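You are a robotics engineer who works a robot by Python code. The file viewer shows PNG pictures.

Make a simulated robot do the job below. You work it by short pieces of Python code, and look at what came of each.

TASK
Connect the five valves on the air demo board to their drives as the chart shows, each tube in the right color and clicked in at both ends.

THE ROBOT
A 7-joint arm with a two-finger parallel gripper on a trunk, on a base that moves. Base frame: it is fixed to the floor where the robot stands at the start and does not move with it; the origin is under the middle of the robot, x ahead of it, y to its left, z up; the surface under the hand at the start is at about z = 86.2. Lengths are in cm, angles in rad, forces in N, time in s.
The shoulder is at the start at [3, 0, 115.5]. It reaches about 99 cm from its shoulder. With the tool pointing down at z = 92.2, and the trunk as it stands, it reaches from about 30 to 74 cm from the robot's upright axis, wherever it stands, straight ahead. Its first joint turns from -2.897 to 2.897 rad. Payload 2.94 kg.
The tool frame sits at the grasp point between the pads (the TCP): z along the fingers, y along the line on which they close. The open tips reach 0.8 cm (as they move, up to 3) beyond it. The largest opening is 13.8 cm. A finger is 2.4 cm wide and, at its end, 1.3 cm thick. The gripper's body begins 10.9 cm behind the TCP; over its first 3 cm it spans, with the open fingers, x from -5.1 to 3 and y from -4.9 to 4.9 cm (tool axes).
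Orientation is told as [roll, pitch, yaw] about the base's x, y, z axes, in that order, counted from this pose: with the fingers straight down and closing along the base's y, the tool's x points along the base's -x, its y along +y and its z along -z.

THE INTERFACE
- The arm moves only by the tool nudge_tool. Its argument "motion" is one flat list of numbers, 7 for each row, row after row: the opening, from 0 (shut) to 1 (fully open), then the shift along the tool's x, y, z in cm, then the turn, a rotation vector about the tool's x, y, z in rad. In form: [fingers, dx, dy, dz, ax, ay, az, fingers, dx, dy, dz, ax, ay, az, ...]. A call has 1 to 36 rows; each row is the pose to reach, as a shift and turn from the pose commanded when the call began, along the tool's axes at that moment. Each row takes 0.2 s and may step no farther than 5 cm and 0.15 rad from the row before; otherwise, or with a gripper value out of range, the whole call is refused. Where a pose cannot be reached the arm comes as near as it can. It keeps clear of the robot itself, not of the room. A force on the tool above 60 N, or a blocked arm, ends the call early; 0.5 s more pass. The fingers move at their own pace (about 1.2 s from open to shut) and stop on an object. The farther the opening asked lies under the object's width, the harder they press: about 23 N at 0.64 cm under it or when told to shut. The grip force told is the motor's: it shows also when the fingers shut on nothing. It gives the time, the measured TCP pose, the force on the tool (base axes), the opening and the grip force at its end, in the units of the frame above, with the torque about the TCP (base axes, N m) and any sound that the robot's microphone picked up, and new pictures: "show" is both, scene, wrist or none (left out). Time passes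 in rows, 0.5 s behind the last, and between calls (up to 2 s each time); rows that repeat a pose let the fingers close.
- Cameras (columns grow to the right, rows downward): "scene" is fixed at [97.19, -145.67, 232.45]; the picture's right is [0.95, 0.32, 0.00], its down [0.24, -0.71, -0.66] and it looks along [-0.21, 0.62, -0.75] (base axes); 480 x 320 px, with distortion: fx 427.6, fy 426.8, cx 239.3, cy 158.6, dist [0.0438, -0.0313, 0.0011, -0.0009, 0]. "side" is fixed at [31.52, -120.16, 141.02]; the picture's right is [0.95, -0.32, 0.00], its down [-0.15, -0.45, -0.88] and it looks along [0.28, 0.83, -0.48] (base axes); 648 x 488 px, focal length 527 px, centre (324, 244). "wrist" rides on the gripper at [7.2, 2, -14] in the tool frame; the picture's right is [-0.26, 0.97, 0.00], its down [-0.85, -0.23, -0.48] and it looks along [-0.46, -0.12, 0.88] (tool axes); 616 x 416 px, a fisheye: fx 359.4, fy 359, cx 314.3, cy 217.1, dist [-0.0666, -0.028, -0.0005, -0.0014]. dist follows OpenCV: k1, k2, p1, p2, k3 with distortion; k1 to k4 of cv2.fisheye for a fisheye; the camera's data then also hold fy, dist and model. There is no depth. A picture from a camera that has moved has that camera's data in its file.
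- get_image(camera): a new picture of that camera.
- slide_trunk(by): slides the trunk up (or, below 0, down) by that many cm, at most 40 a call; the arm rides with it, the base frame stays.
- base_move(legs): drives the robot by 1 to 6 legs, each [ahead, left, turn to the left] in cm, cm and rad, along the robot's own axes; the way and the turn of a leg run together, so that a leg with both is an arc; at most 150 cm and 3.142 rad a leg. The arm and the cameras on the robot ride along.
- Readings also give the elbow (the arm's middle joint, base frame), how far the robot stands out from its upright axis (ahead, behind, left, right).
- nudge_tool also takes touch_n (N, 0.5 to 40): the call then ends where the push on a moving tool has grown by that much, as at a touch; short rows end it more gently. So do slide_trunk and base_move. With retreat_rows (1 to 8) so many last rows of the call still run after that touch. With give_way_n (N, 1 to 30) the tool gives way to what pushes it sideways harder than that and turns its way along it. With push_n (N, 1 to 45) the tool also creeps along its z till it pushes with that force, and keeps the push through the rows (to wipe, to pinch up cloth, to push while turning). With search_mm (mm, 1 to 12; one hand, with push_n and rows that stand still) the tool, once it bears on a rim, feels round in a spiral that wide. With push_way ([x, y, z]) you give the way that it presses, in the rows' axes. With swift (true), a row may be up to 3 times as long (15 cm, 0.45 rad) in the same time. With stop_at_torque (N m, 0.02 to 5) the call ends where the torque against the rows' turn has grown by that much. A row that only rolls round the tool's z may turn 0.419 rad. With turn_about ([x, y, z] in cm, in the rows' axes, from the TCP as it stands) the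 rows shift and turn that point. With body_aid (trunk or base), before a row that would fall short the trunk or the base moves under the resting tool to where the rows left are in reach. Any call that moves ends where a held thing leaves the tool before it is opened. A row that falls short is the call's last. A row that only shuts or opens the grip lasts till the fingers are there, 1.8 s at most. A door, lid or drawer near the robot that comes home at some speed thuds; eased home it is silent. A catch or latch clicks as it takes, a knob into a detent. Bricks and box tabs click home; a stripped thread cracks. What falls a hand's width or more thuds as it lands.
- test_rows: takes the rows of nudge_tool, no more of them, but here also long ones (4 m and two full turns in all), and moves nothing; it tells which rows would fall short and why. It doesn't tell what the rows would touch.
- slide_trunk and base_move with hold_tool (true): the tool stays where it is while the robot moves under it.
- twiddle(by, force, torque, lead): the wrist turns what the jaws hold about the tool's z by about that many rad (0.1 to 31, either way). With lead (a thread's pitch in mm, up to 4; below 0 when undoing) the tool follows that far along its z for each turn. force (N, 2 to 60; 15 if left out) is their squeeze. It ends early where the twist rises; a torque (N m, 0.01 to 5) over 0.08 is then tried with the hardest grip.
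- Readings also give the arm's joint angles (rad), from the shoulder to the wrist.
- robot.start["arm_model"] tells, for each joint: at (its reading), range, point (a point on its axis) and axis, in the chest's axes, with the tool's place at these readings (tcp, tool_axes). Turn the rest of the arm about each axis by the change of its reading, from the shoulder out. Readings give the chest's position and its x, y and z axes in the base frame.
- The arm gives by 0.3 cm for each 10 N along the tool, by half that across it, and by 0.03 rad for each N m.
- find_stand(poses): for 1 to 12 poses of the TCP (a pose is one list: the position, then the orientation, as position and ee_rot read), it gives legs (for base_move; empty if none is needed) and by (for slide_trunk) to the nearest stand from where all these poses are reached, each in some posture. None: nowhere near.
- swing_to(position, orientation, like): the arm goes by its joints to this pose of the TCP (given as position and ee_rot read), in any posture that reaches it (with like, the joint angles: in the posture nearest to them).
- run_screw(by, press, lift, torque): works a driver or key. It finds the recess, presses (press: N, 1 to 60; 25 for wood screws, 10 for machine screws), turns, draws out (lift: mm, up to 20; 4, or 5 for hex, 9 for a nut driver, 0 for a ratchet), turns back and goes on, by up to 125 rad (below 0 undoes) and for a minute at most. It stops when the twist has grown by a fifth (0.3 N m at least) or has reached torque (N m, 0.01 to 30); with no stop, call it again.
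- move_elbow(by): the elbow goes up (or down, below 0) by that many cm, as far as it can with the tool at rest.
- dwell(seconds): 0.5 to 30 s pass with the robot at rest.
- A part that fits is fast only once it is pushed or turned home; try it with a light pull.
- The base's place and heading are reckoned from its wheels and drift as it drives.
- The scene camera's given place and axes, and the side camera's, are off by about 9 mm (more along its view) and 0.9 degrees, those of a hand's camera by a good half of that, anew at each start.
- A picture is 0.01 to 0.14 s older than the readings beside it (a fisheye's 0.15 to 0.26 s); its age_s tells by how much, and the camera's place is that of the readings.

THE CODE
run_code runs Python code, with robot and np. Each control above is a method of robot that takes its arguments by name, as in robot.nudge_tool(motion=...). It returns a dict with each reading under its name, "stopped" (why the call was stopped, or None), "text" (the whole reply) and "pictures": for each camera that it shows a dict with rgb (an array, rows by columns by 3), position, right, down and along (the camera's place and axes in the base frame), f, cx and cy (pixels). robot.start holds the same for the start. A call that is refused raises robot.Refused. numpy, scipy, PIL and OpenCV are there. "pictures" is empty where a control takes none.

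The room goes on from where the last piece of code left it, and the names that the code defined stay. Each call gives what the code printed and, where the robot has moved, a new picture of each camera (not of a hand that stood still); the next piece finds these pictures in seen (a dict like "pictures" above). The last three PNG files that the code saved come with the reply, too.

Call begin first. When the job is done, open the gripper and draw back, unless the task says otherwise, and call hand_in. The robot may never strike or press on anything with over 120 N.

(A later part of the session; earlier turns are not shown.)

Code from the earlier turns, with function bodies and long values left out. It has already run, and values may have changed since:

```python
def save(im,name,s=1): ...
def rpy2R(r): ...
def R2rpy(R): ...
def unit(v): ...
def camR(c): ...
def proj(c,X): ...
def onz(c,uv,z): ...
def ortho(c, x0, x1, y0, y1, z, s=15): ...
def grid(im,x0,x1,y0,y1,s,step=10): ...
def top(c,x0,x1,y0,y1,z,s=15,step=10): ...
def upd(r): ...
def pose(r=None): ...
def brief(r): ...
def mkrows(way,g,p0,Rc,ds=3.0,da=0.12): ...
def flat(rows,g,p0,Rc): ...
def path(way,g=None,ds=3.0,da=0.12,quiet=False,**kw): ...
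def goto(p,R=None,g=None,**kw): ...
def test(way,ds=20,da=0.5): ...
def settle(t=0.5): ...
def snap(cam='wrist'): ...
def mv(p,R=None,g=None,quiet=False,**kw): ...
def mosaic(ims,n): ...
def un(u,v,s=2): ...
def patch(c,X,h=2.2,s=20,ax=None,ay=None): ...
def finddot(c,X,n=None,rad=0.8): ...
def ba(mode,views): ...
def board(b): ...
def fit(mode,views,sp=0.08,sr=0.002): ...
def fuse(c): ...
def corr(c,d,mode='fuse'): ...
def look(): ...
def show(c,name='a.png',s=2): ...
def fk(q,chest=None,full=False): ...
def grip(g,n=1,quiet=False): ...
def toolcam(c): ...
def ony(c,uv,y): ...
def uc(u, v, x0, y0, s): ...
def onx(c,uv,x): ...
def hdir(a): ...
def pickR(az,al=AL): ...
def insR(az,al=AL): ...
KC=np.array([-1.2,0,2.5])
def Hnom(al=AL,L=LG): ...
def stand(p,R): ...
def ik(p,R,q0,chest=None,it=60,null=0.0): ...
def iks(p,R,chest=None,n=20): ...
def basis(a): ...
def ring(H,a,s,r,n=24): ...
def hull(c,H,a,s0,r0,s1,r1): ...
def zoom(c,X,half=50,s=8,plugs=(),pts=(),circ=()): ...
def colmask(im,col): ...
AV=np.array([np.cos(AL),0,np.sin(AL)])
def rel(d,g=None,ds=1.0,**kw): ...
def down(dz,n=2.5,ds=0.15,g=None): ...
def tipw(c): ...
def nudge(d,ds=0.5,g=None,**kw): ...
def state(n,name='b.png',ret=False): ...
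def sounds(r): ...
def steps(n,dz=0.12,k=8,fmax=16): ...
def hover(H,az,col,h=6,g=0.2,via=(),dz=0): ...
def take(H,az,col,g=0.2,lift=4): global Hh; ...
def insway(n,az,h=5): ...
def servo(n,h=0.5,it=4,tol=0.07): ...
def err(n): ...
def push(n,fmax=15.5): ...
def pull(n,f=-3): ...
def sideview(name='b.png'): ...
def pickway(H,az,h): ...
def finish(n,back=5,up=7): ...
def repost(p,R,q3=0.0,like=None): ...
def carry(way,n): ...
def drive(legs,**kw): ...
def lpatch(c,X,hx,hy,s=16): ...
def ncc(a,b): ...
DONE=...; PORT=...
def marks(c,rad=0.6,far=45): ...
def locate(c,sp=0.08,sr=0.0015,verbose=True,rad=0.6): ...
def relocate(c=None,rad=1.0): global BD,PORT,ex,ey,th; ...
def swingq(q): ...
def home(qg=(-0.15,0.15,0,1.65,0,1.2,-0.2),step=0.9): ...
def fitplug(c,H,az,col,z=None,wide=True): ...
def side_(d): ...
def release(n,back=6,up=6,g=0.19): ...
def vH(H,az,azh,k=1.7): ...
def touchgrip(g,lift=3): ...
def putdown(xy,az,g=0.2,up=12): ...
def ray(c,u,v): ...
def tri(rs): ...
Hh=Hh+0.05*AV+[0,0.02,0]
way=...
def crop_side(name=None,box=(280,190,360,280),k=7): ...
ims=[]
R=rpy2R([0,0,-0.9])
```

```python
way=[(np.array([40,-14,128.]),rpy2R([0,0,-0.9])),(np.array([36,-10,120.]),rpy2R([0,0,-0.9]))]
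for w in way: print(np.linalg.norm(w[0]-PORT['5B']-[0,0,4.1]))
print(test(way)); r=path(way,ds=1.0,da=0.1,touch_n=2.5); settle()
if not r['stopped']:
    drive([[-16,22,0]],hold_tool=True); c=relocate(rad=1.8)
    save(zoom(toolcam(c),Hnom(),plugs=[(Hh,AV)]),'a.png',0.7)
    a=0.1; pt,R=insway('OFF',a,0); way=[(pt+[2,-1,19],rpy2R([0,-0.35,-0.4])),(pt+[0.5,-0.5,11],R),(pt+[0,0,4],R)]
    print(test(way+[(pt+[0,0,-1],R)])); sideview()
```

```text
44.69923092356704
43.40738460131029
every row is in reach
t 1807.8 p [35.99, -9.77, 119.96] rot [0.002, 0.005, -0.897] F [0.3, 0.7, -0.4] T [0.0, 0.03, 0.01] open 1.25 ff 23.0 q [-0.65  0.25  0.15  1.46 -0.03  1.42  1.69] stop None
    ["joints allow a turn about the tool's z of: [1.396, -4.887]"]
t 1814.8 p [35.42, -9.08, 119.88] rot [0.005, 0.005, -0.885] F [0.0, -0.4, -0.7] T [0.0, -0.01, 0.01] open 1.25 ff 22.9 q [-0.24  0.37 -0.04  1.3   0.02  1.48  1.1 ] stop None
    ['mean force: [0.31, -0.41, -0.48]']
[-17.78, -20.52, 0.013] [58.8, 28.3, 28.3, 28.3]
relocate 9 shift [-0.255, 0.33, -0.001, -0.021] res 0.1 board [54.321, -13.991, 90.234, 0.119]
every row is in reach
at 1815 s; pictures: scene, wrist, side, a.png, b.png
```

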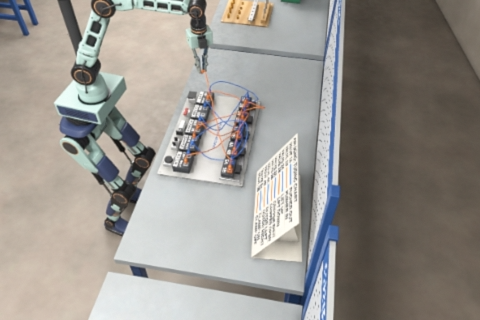

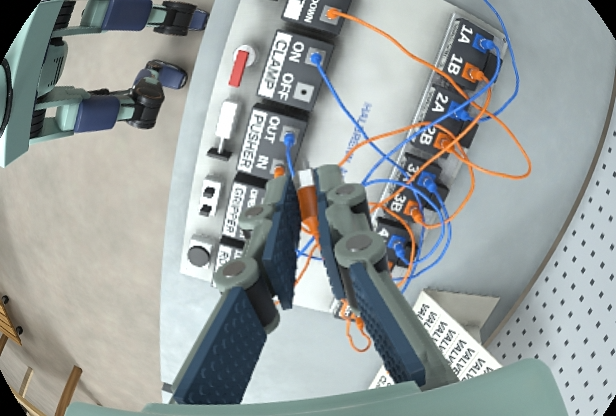

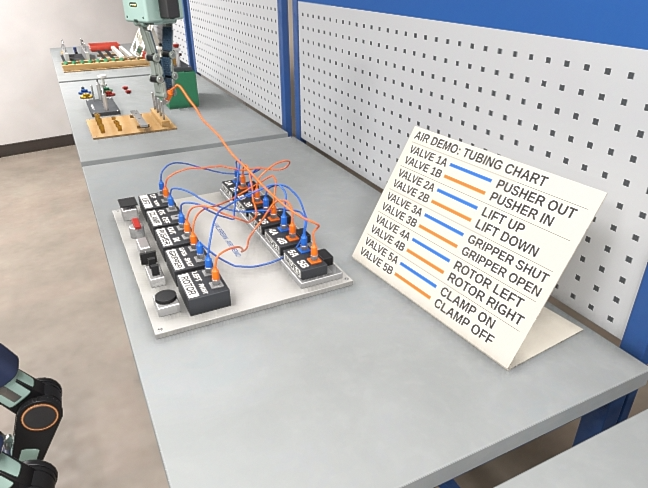

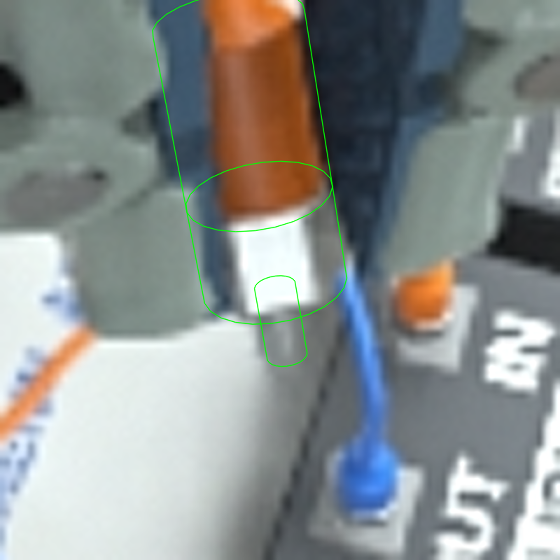

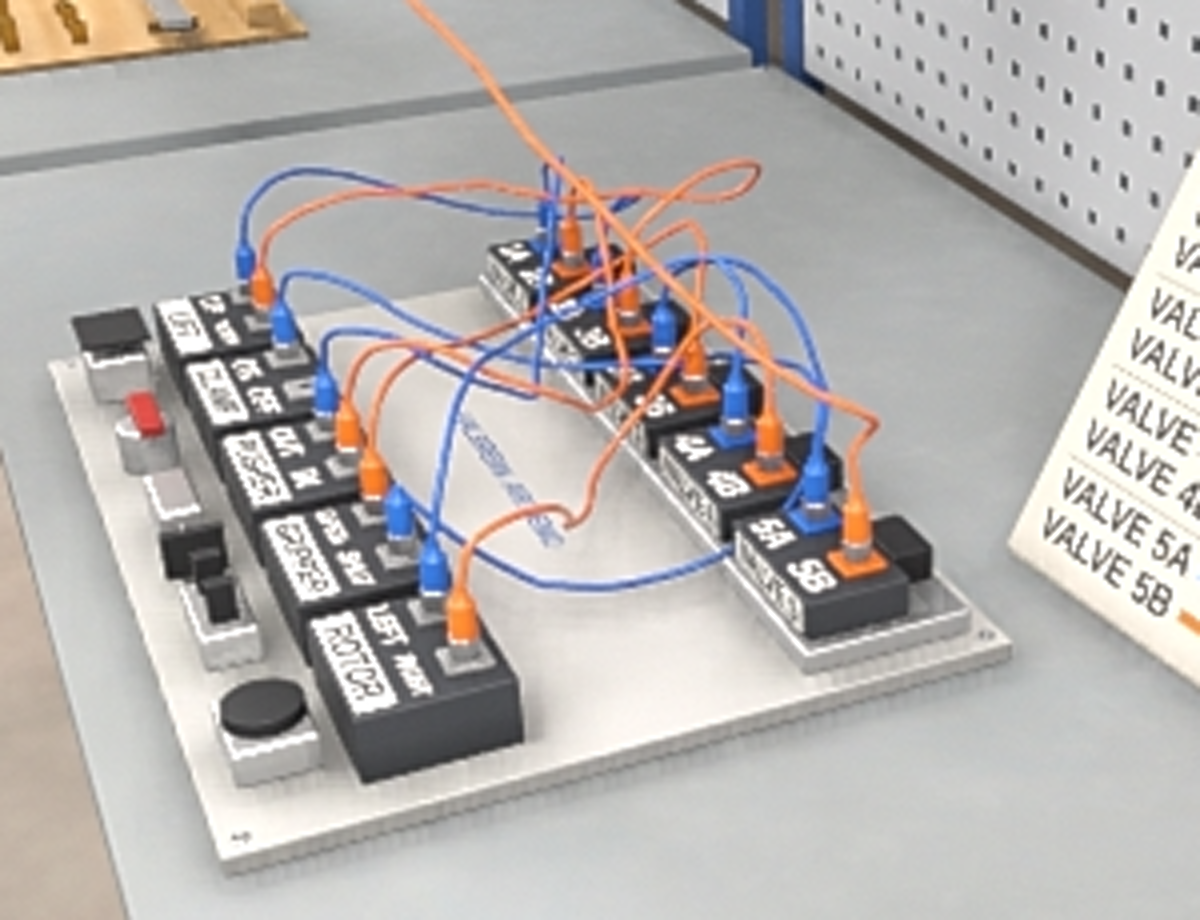

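```python
carry(way,'OFF')
```

```text
t 1824.3 p [31.77, -8.38, 97.48] rot [-0.004, -0.695, 0.1] F [-0.3, 0.0, -0.4] T [0.04, -0.01, 0.01] open 1.25 ff 22.9 q [-0.22  0.27  0.13  2.43 -2.44  0.3   2.64] stop None
    ["joints allow a turn about the tool's z of: [1.745, -6.109]"]
locate ['t1A', 't1B', 't2A', 'tUP', 'tDOWN', 'tON', 'OFF', 'tOFF', 'tOUT', 'tIN', 'tOPEN', 'tSHUT', 'tLEFT'] res [0.1 0.1 0.1 0.1 0.1 0.  0.1 0.1 0.  0.1 0.1 0.  0. ] shift [ 0.06 -0.04  0.04]
err [ 0.12  0.08 -2.67]
err [-0.1  -0.05 -0.17]
err [ 0.01 -0.02  0.05]
tilt [-0. -0. -1.]
tip-port (ahead,left,up) [-0.01  0.02  0.45]
at 1828 s; pictures: scene, wrist, side, a.png, b.png
```

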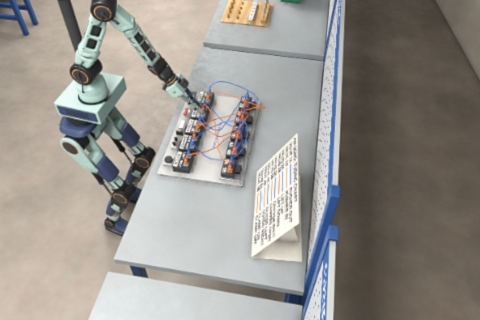

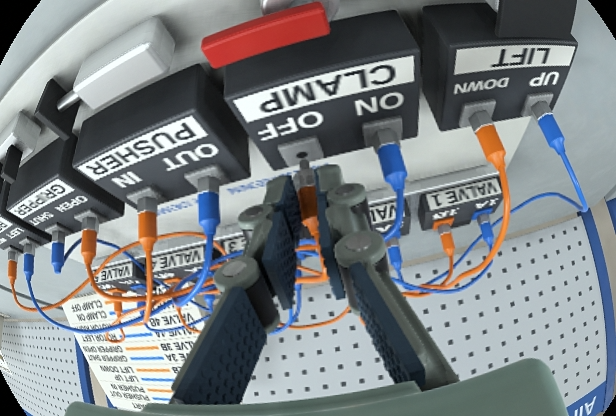

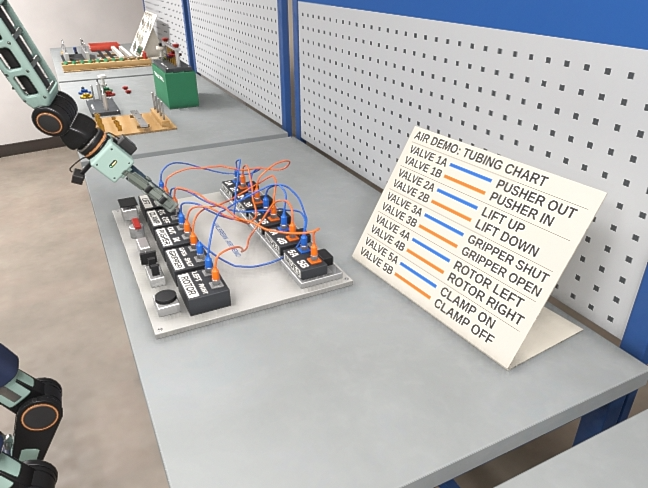

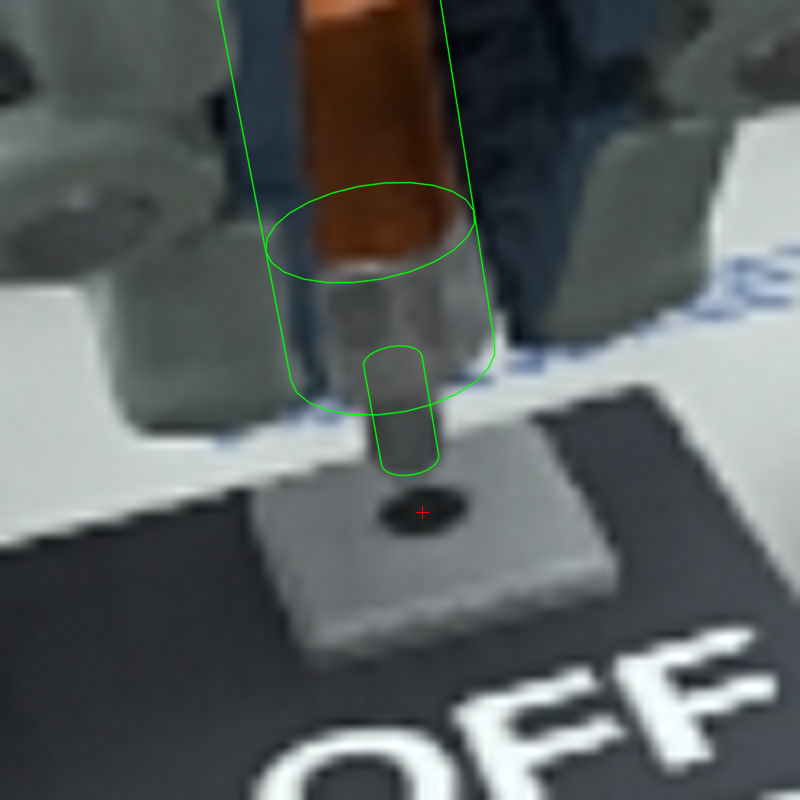

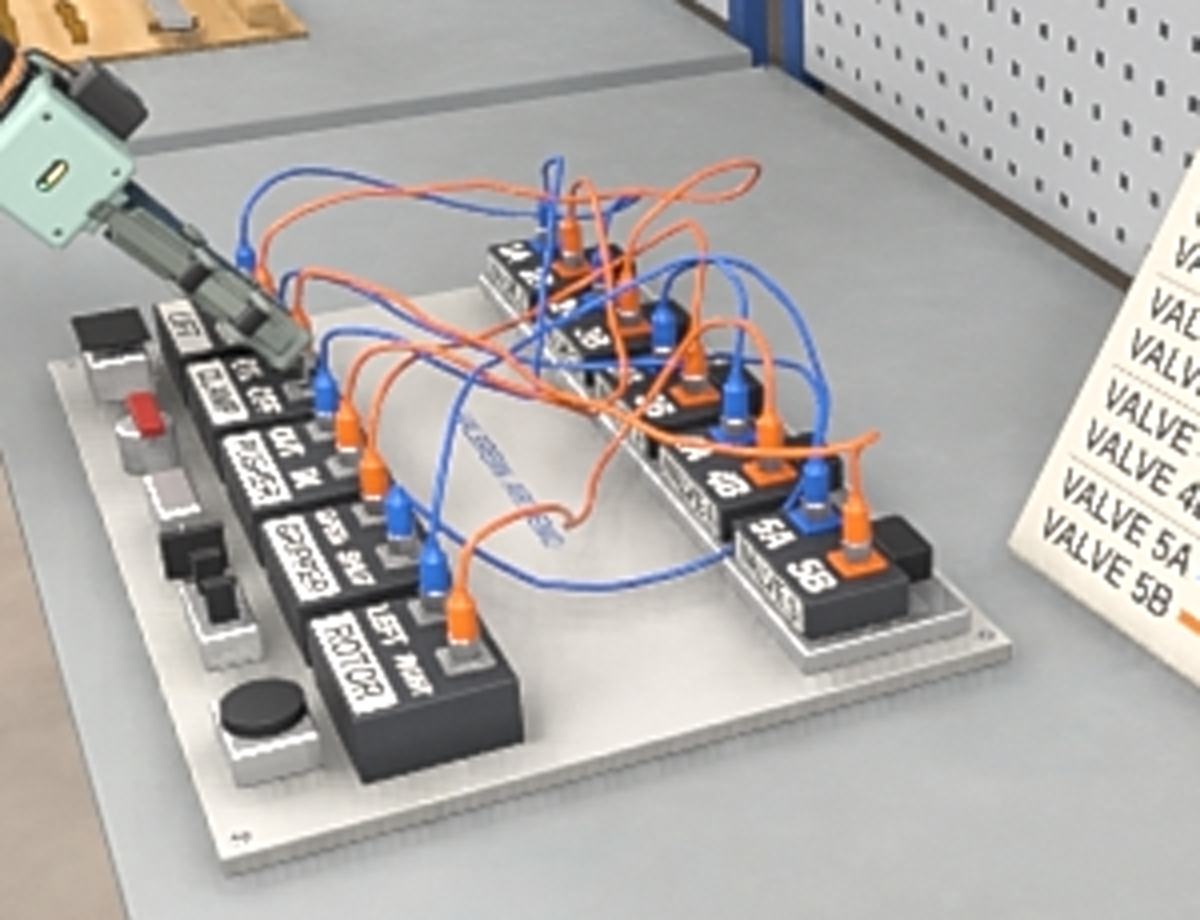

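```python
print(test([(pose()[0]-[0,0,2.2],pose()[1])]))
side_(-0.02); finish('OFF',back=3,up=14)
```

```text
every row is in reach
touch [-0.02 -0.01 -0.16] [-0.71, -0.6, 0.59] []
[ 0.04 -0.01 -0.17] F [-1.53 -0.45  2.47] 1.25 []
[ 0.04 -0.01 -0.25] F [-0.94 -1.54  5.15] 1.25 []
[ 0.04 -0.01 -0.27] F [-0.71 -0.42  5.99] 1.25 []
[ 0.05 -0.   -0.33] F [-0.76 -1.97  7.24] 1.25 []
[ 0.08 -0.01 -0.38] F [-0.87 -0.79  8.96] 1.25 []
[ 0.14 -0.01 -0.45] F [-0.29 -0.18  9.96] 1.25 []
[ 0.14 -0.01 -0.46] F [-0.26 -0.02 11.61] 1.25 []
[ 0.24 -0.01 -0.67] F [-0.31 -0.35 12.33] 1.25 []
[ 0.23 -0.01 -0.78] F [-0.47 -0.01 12.11] 1.25 ['heard: snap']
tip-port (ahead,left,up) [ 0.23 -0.02 -0.78]
pull 3 [ 0.06 -0.01 -0.78] F [ 0.49 -2.78 -5.11] 1.25 []
t 1854.1 p [29.92, -8.65, 109.98] rot [-0.006, -0.692, 0.101] F [0.1, 0.1, 0.2] T [0.0, -0.03, -0.01] open 2.62 ff 0.1 q [ 1.41  0.32  1.91  2.36 -1.28  0.54  1.38] stop None
    ["joints allow a turn about the tool's z of: [1.745, -4.363]"]
OFF DONE
at 1854 s; pictures: scene, wrist, side, a.png
```

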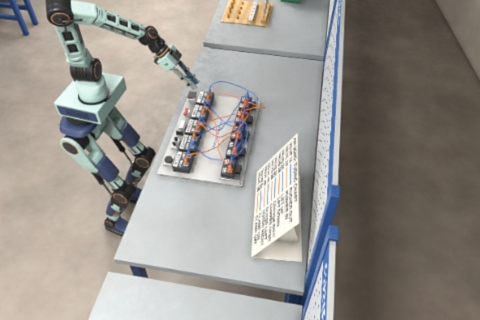

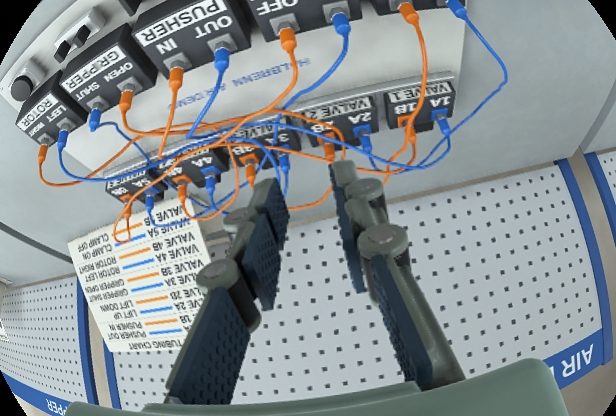

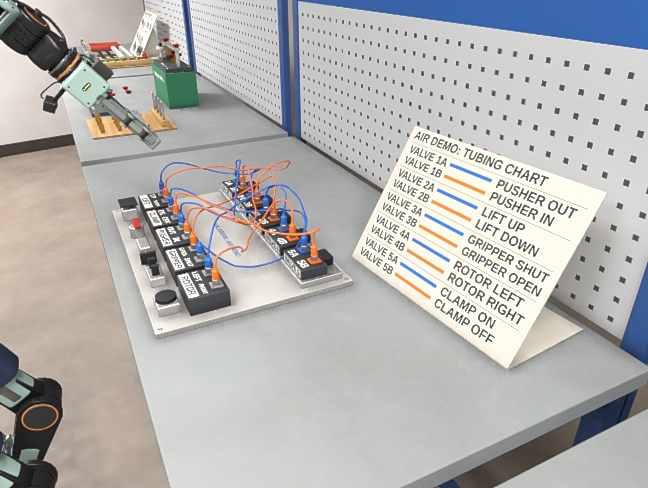

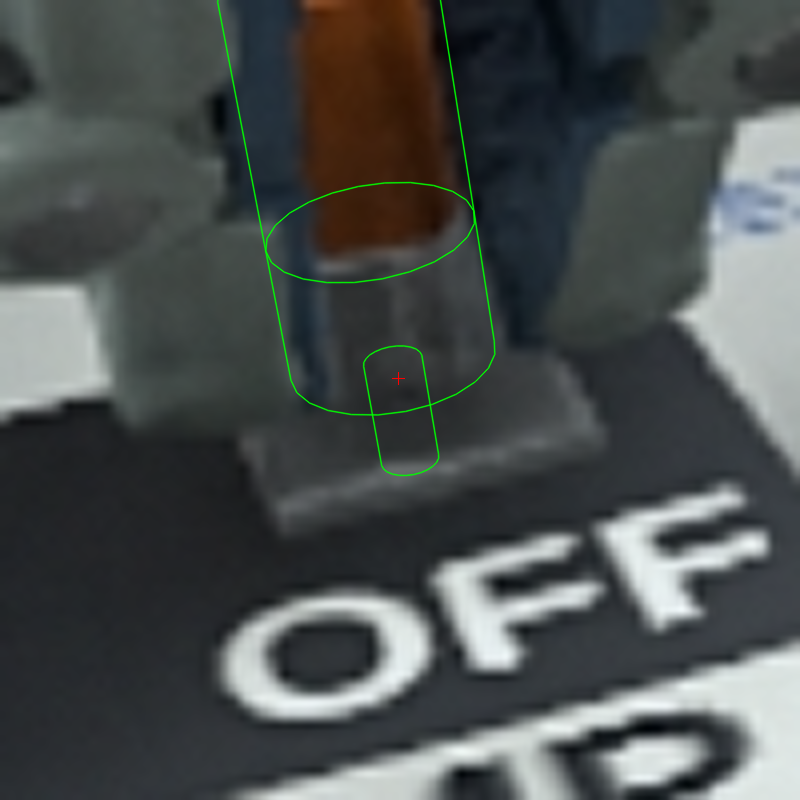

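```python
print(sorted(DONE),len(DONE))
path([(np.array([31,-10,120.]),rpy2R([0,-0.4,0.1])),(np.array([33,-14,125.]),rpy2R([0,0,0]))],g=0.2); settle()
home(); grip(1.0,quiet=True); drive([[6,6,0]])
way=[(np.array([44,-15,122.]),rpy2R([0,0.25,0.12]))]; print(test(way)); path(way); settle(); c=relocate(rad=1.5)
save(top(c,20,72,-50,22,93,17,10),'a.png'); show(c,'b.png')
```

```text
['1A', '1B', '2A', '2B', '3A', '3B', '4A', '4B', '5A', '5B', 'DOWN', 'IN', 'LEFT', 'OFF', 'ON', 'OPEN', 'OUT', 'RIGHT', 'SHUT', 'UP'] 20
t 1856.1 p [32.97, -13.78, 125.09] rot [0.007, 0.001, 0.003] F [0.1, 0.1, 0.0] T [-0.03, -0.01, -0.01] open 2.73 ff 0.0 q [ 0.72  0.63  1.46  1.29 -0.62  1.73  0.61] stop None
    ["joints allow a turn about the tool's z of: [2.618, -3.84]"]
path box [ 31.52 -13.73 116.27] [ 32.9   -9.88 124.92]
t 1860.1 p [32.2, -12.97, 118.37] rot [-0.03, -0.138, 0.365] F [0.0, 0.3, 0.9] T [0.03, 0.0, 0.03] open 2.73 ff 0.0 q [-0.13  0.15  0.02  1.65 -0.    1.2  -0.2 ] stop None
    ['mean force: [0.29, -0.2, -0.05]']
t 1863.2 p [37.92, -6.68, 118.29] rot [-0.031, -0.137, 0.364] F [0.2, -1.2, -0.3] T [0.0, -0.01, -0.01] open 13.8 ff 0.0 q [-0.13  0.15  0.02  1.65 -0.    1.2  -0.2 ] stop None
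    ['mean force: [-0.35, 0.06, -0.04]']
[-11.72, -14.36, 0.011] [53.9, 28.3, 28.3, 28.3]
every row is in reach
t 1864.6 p [44.05, -15.1, 122.1] rot [0.004, 0.248, 0.118] F [0.3, 0.2, 0.0] T [0.0, 0.01, 0.0] open 13.8 ff 0.1 q [-0.02  0.68 -0.06  0.76  0.01  1.95 -0.14] stop None
    ["joints allow a turn about the tool's z of: [3.316, -3.142]"]
relocate 7 shift [0.026, -0.039, -0.001, -0.015] res 0.1 board [54.348, -14.031, 90.234, 0.118]
at 1865 s; pictures: scene, wrist, side, a.png, b.png
```

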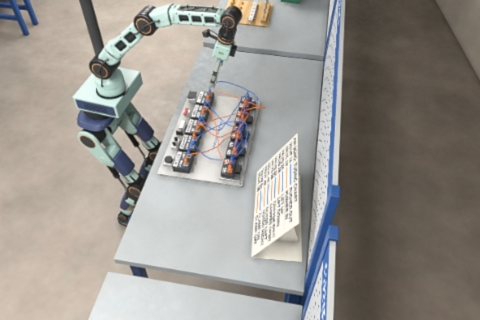

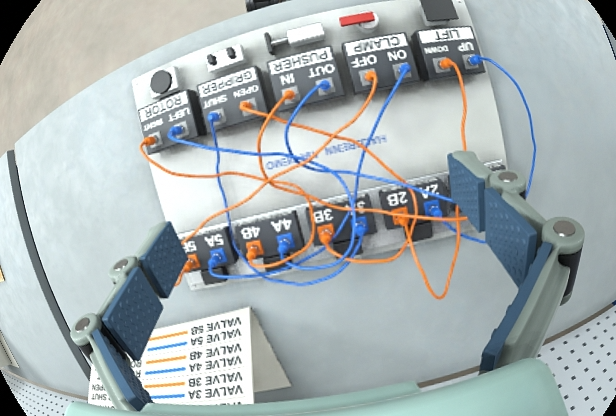

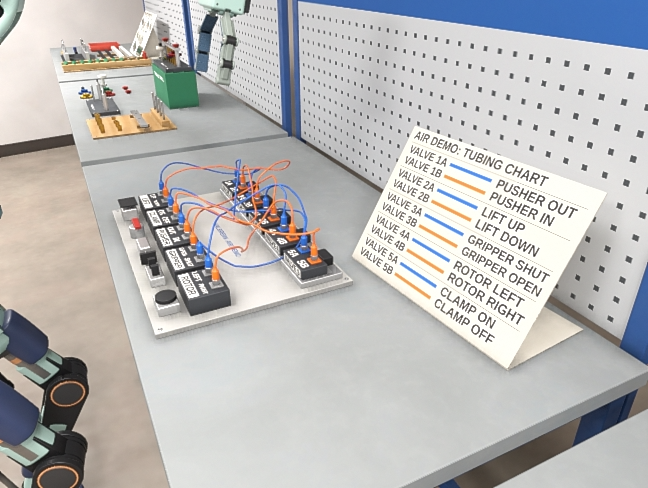

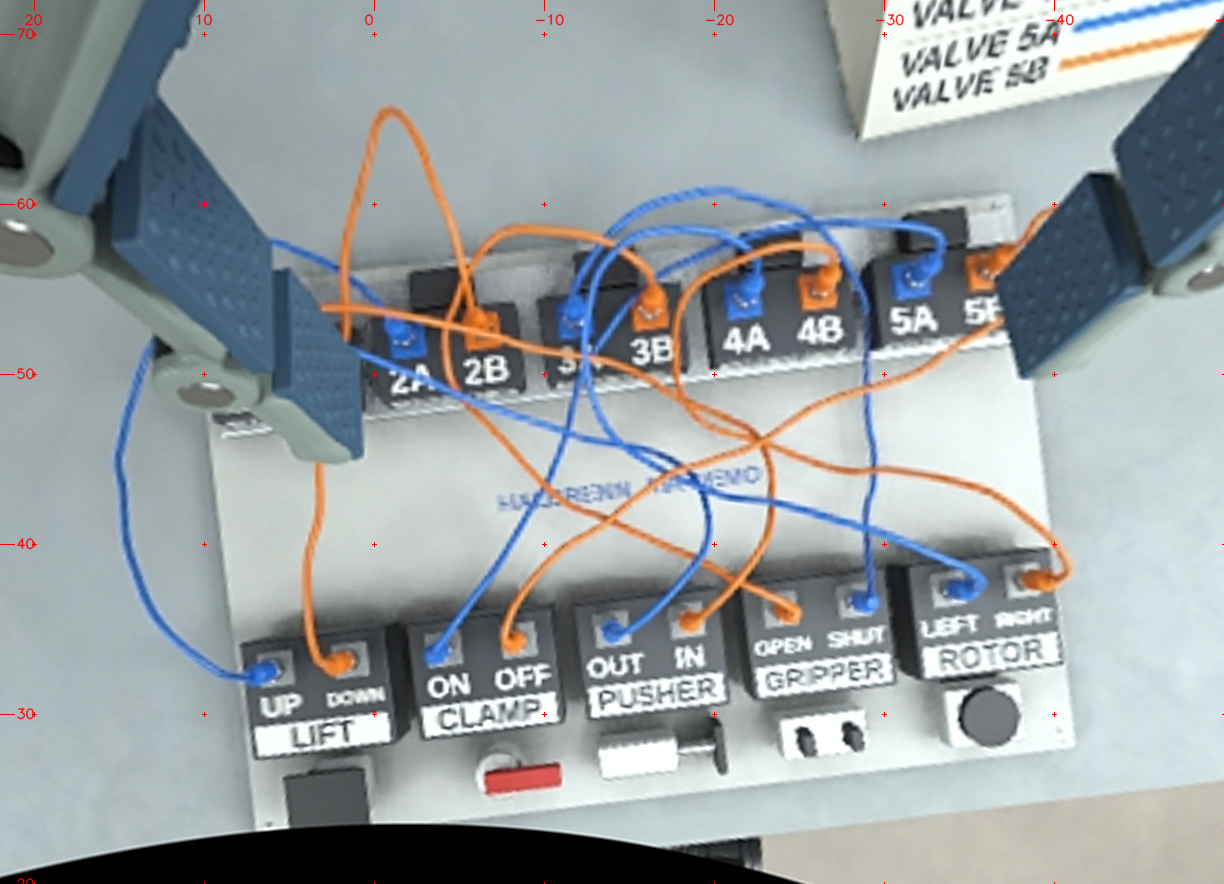

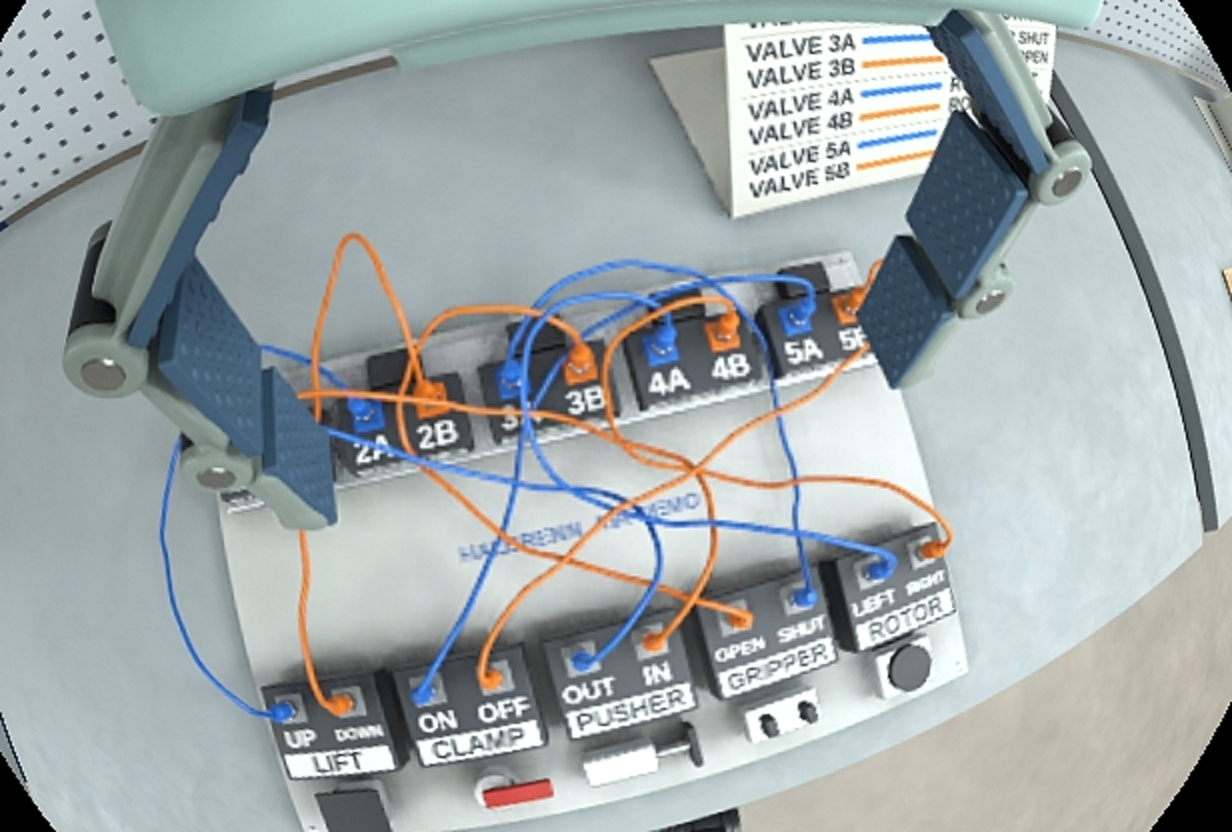

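```python
P=PORT['SHUT']; print(P)
way=[(np.array([38,-30,120.]),rpy2R([0,-0.1,0.5])),(P+[0,-3,17],rpy2R([0,-0.35,0.9]))]
print(test(way)); path(way,g=0.5,touch_n=4,ds=2); settle(); c1=look(); show(c1,'a.png')
save(crop_side(box=(180,215,290,300),k=9),'b.png')
```

```text
[ 36.51 -29.19  90.23]
every row is in reach
t 1877.3 p [36.35, -32.01, 107.13] rot [-0.004, -0.347, 0.908] F [-0.7, 0.2, -0.1] T [-0.01, -0.02, -0.02] open 6.91 ff 0.0 q [ 0.57  0.33 -0.01  1.78  0.41  1.03 -1.68] stop None
    ["joints allow a turn about the tool's z of: [5.236, -1.396]"]
at 1878 s; pictures: scene, wrist, side, a.png, b.png
```

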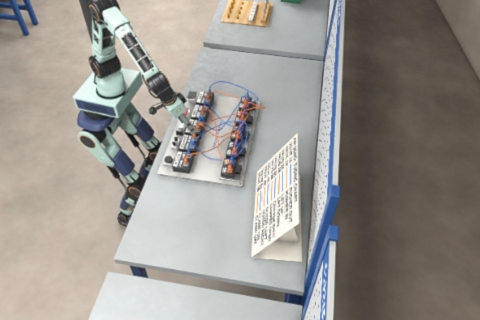

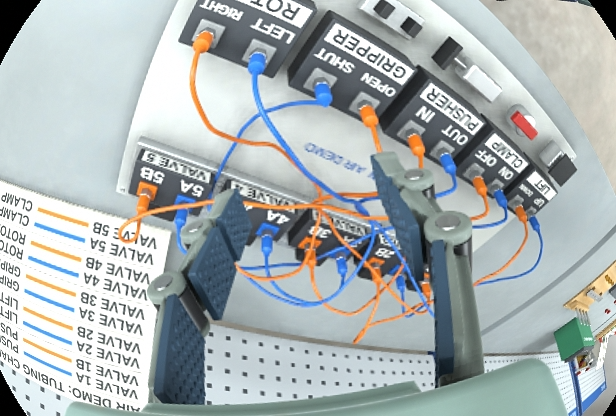

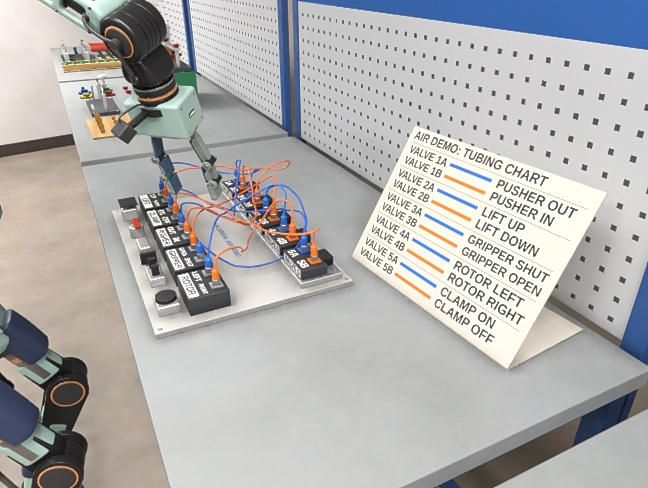

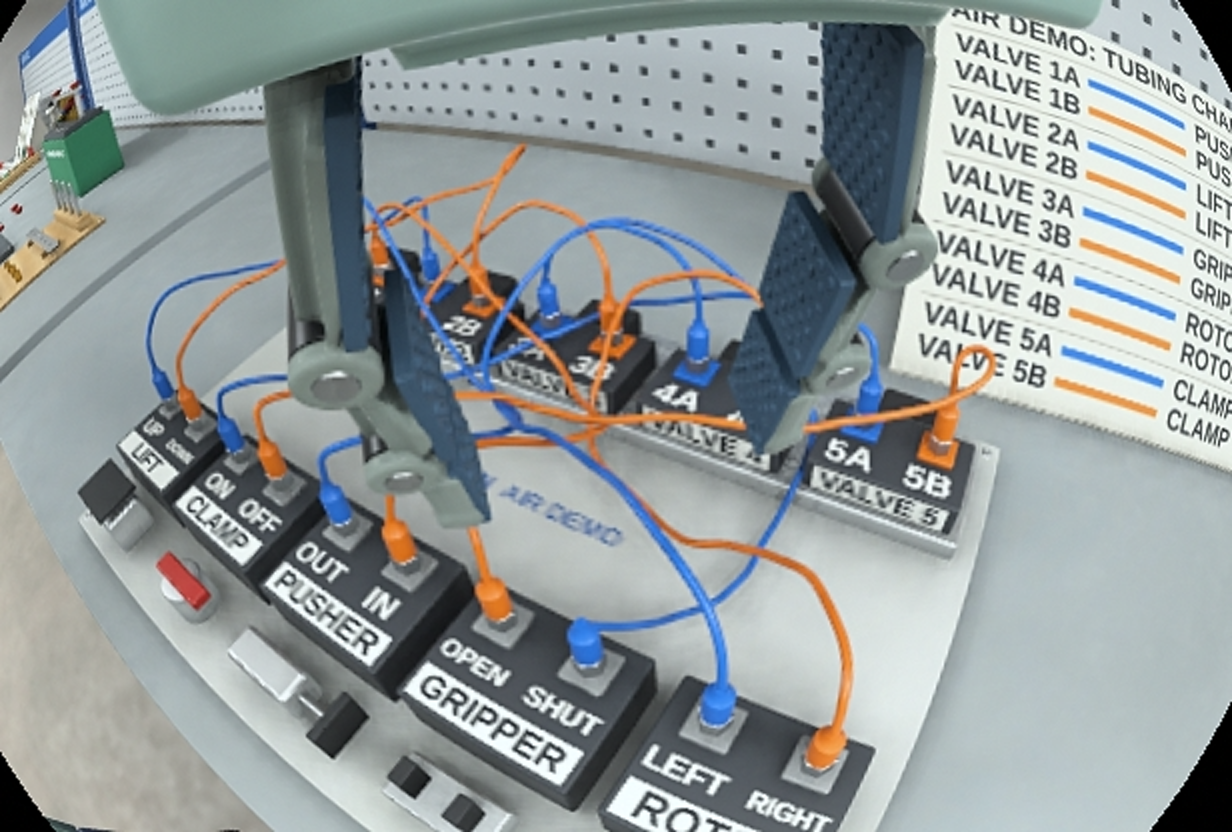

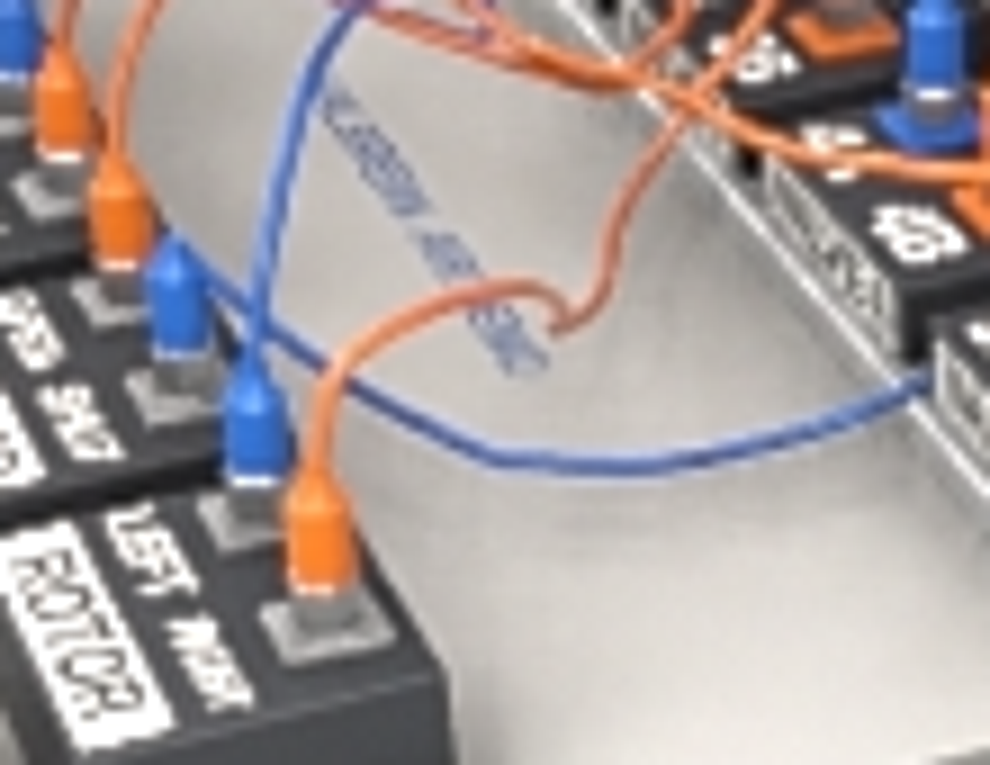

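```python
def blue(c):
    im=c['rgb'].astype(float); return (im[...,2]-im[...,0])/(im.sum(-1)+30)
from scipy.ndimage import map_coordinates
def sc3(c,X):
    U=proj(c,X.reshape(-1,3)); return map_coordinates(blue(c),[U[:,1],U[:,0]],order=1).reshape(X.shape[:-1])
path([(P+[0,-1,15],rpy2R([0,-0.5,0.0]))],g=0.15,touch_n=4,ds=2); settle(); c2=look()
for x in [38,39,40,41,42,43,44,46]:
    Y,Z=np.meshgrid(np.arange(-32,-27.5,0.05),np.arange(86.5,95,0.05)); X=np.stack([np.full_like(Y,x),Y,Z],-1)
    s=np.minimum(np.minimum(sc3(c,X),sc3(c1,X)),sc3(c2,X)); i=np.unravel_index(s.argmax(),s.shape); print(x,round(Y[i],2),round(Z[i],2),round(s[i],2))
show(c2,'a.png')
```

```text
t 1880.0 p [36.66, -30.32, 105.24] rot [0.001, -0.5, -0.003] F [-0.1, 0.1, -0.4] T [0.0, -0.01, -0.02] open 2.06 ff 0.0 q [ 0.4   0.13 -0.07  2.18  0.54  0.44 -0.9 ] stop None
    ["joints allow a turn about the tool's z of: [4.014, -3.665]"]
38 -29.5 91.7 0.26
39 -29.8 90.65 0.24
40 -30.15 89.95 0.25
41 -30.35 89.4 0.31
42 -30.5 88.45 0.23
43 -31.0 87.5 0.22
44 -31.2 87.8 0.3
46 -31.3 87.6 0.23
at 1880 s; pictures: scene, wrist, side, a.png
```

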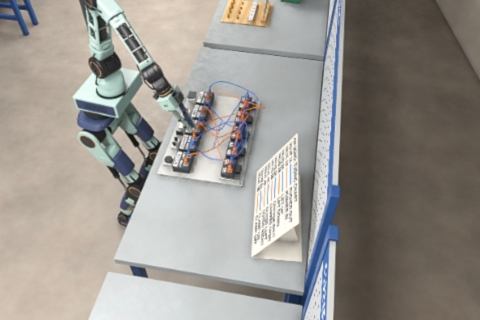

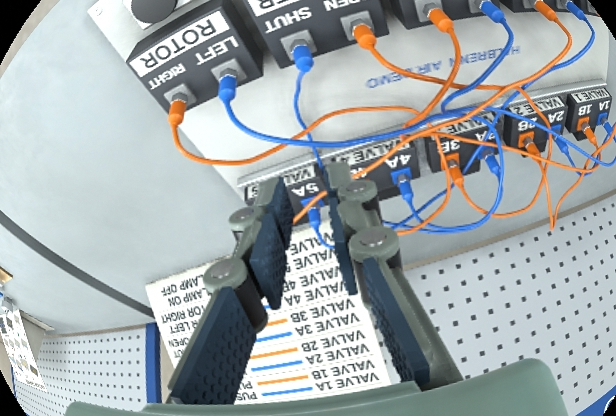

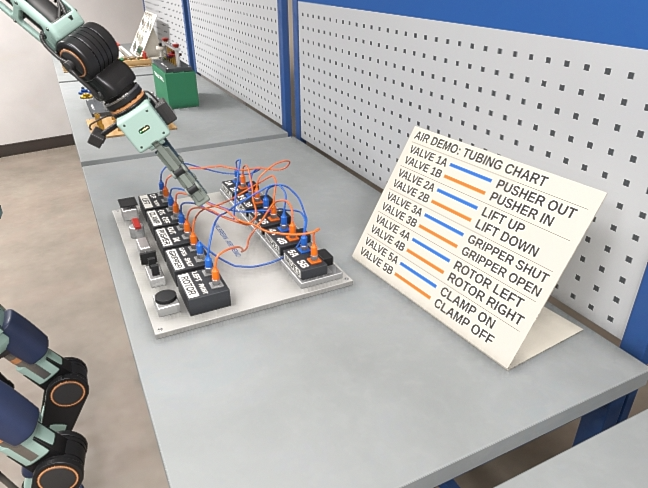

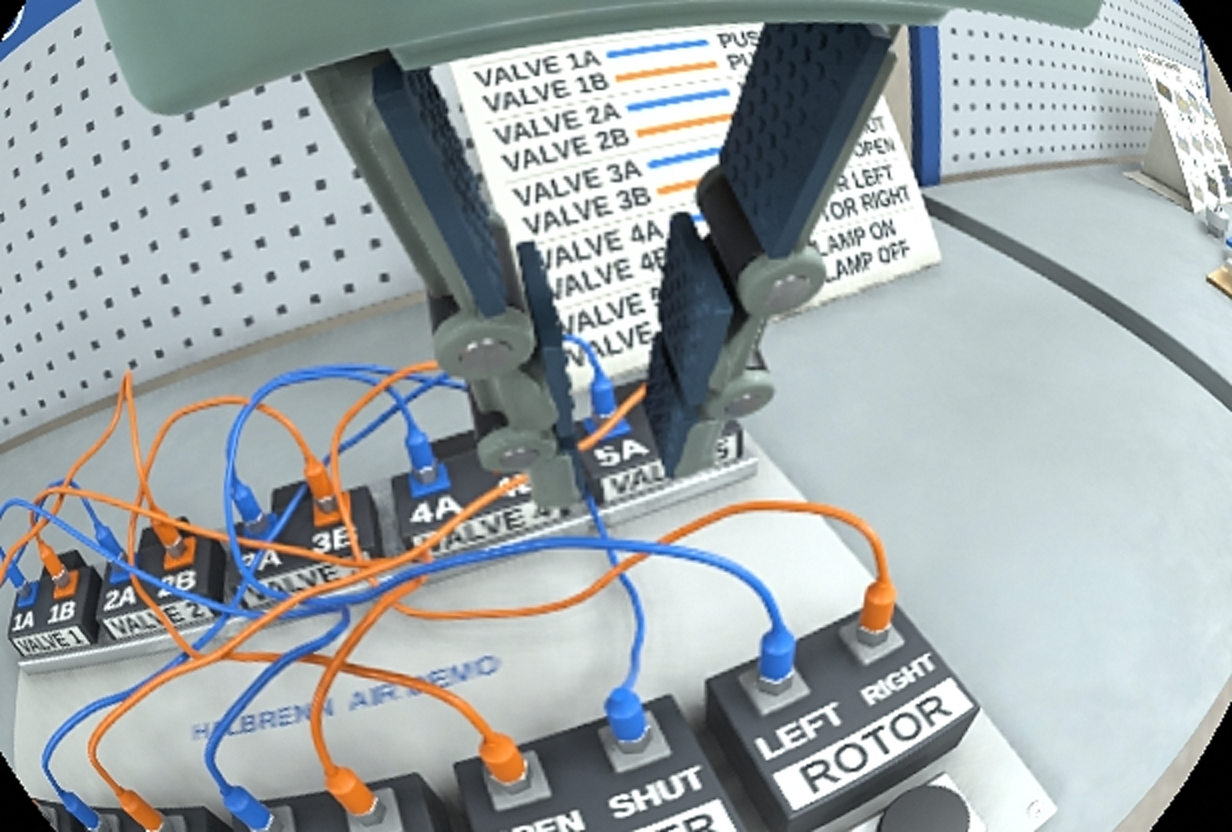

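```python
print(KC)
P0=PORT['SHUT'].copy()
drive([[-11,-8,0]],hold_tool=True); c=relocate(rad=1.5); dP=PORT['SHUT']-P0; print(dP)
tipc=np.array([42.1,-30.5,87.9])+dP
R=rpy2R([0,-0.45,-0.15]); pT=tipc-R[:,2]*KC[2]
way=[(pT-R[:,2]*13,R),(pT-R[:,2]*4,R)]
print(test(way+[(pT,R),(pT+[0,0,9],rpy2R([0,-1.2,-0.15]))]))
r=path(way,g=0.13,ds=0.8,touch_n=3); settle(); c=look()
T=np.array([[38,-29.5,91.7],[39,-29.8,90.65],[40,-30.15,89.95],[41,-30.35,89.3],[42,-30.5,88.5],[43,-31,87.7]])+dP
print((T-c['tp'])@c['tR']); show(c,'a.png'); save(crop_side(box=(160,200,290,300),k=7),'b.png')
```

```text
[-1.2  0.   2.5]
t 1884.3 p [36.43, -30.07, 105.16] rot [0.002, -0.494, 0.004] F [0.1, 0.2, -1.0] T [0.01, 0.0, -0.01] open 2.06 ff 0.1 q [ 0.1   0.32 -0.11  1.92  0.29  0.44 -0.42] stop None
    ['mean force: [0.14, -0.13, -0.23]']
[-22.97, -22.66, 0.02] [61.8, 28.3, 28.3, 28.3]
relocate 9 shift [-0.091, -0.131, 0.0, 0.028] res 0.2 board [54.257, -14.162, 90.234, 0.118]
[-0.09 -0.14  0.  ]
every row is in reach
t 1889.7 p [39.24, -30.27, 93.88] rot [-0.006, -0.453, -0.145] F [-0.2, 0.5, -0.8] T [0.01, 0.01, 0.0] open 1.77 ff 0.0 q [ 0.02  0.59 -0.15  1.86  0.25  0.25 -0.19] stop None
    ["joints allow a turn about the tool's z of: [4.014, -4.014]"]
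[[ 2.18  0.44  1.36]
 [ 1.71  0.29  2.76]
 [ 1.08  0.1   3.85]
 [ 0.45  0.05  4.88]
 [-0.11  0.05  6.04]
 [-0.72 -0.29  7.23]]
at 1890 s; pictures: scene, wrist, side, a.png, b.png
```

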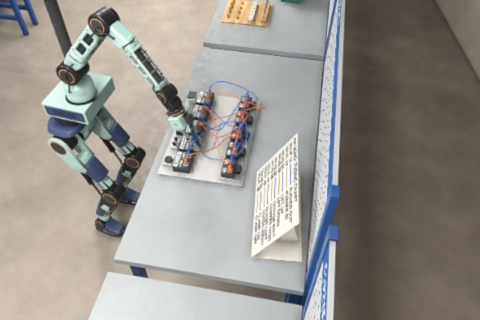

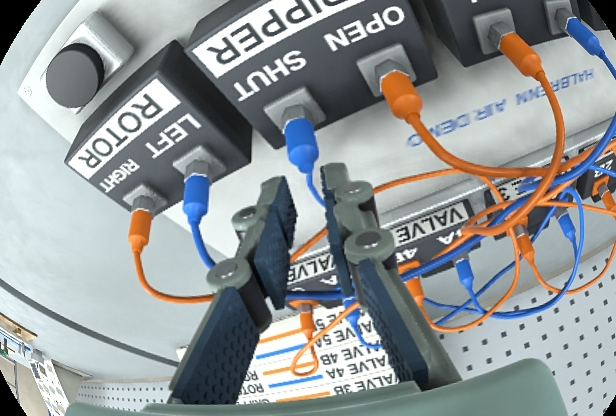

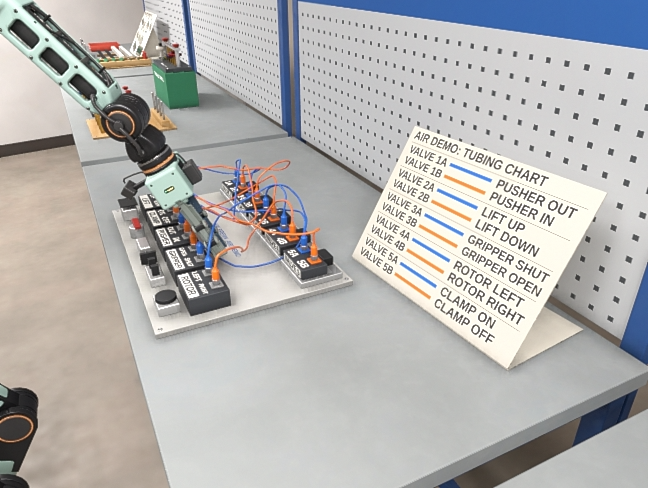

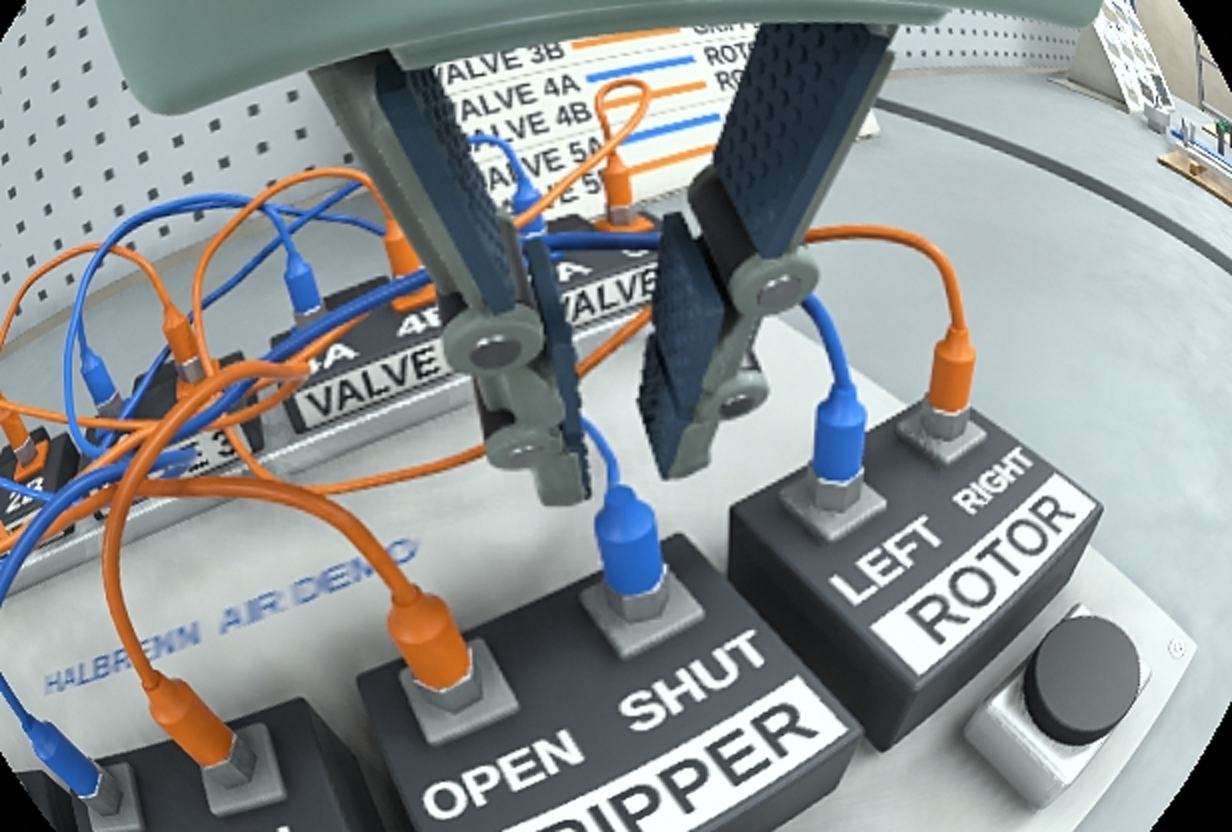

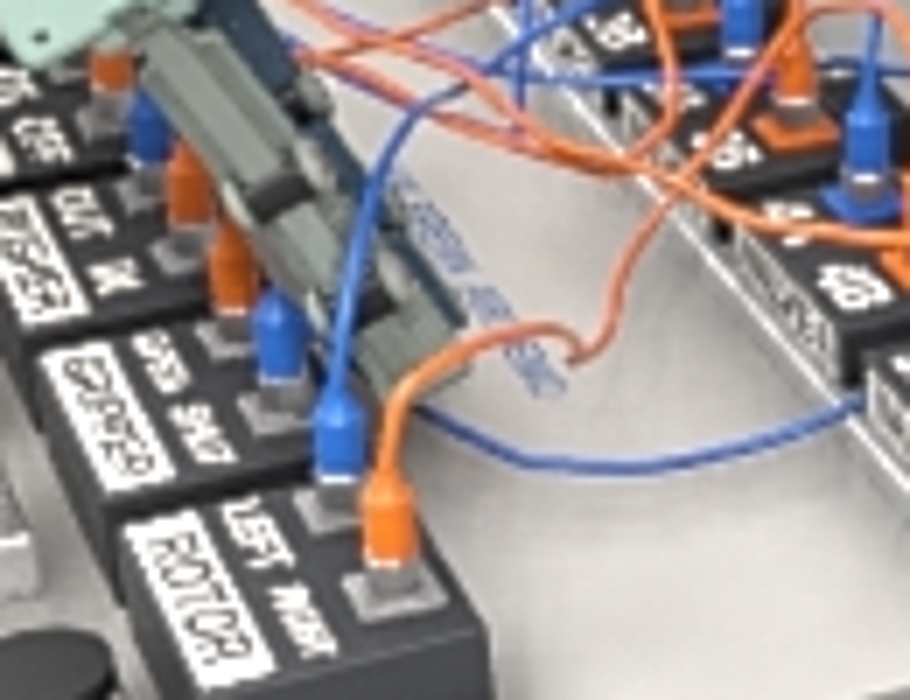

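```python
r=path([(pT-R[:,2]*0.3,R)],g=0.13,ds=0.4,touch_n=2.5); settle()
if not r['stopped']:
    grip(0.015); r=settle(); brief(r); c=look(); show(c,'a.png')
```

```text
t 1892.7 p [40.95, -30.46, 90.28] rot [0.003, -0.448, -0.152] F [0.2, 0.4, -0.2] T [-0.01, 0.0, 0.03] open 1.77 ff 0.1 q [ 0.06  0.69 -0.11  1.79  0.26  0.22 -0.21] stop None
    ["joints allow a turn about the tool's z of: [4.014, -4.014]"]
t 1893.8 p [40.96, -30.47, 90.32] rot [0.003, -0.448, -0.156] F [0.2, -0.5, -0.4] T [-0.02, 0.01, 0.03] open 0.26 ff 22.9 q [ 0.05  0.69 -0.11  1.79  0.26  0.22 -0.2 ] stop None
    ['mean force: [0.06, -0.07, 0.42]', "joints allow a turn about the tool's z of: [4.014, -4.014]"]
t 1894.3 p [40.97, -30.44, 90.32] rot [0.003, -0.448, -0.156] F [-0.1, 0.2, 0.4] T [0.0, -0.02, -0.03] open 0.26 ff 22.4 q [ 0.05  0.69 -0.11  1.79  0.26  0.22 -0.2 ] stop None
    ['mean force: [0.11, 0.1, 0.09]']
at 1894 s; pictures: scene, wrist, side, a.png
```

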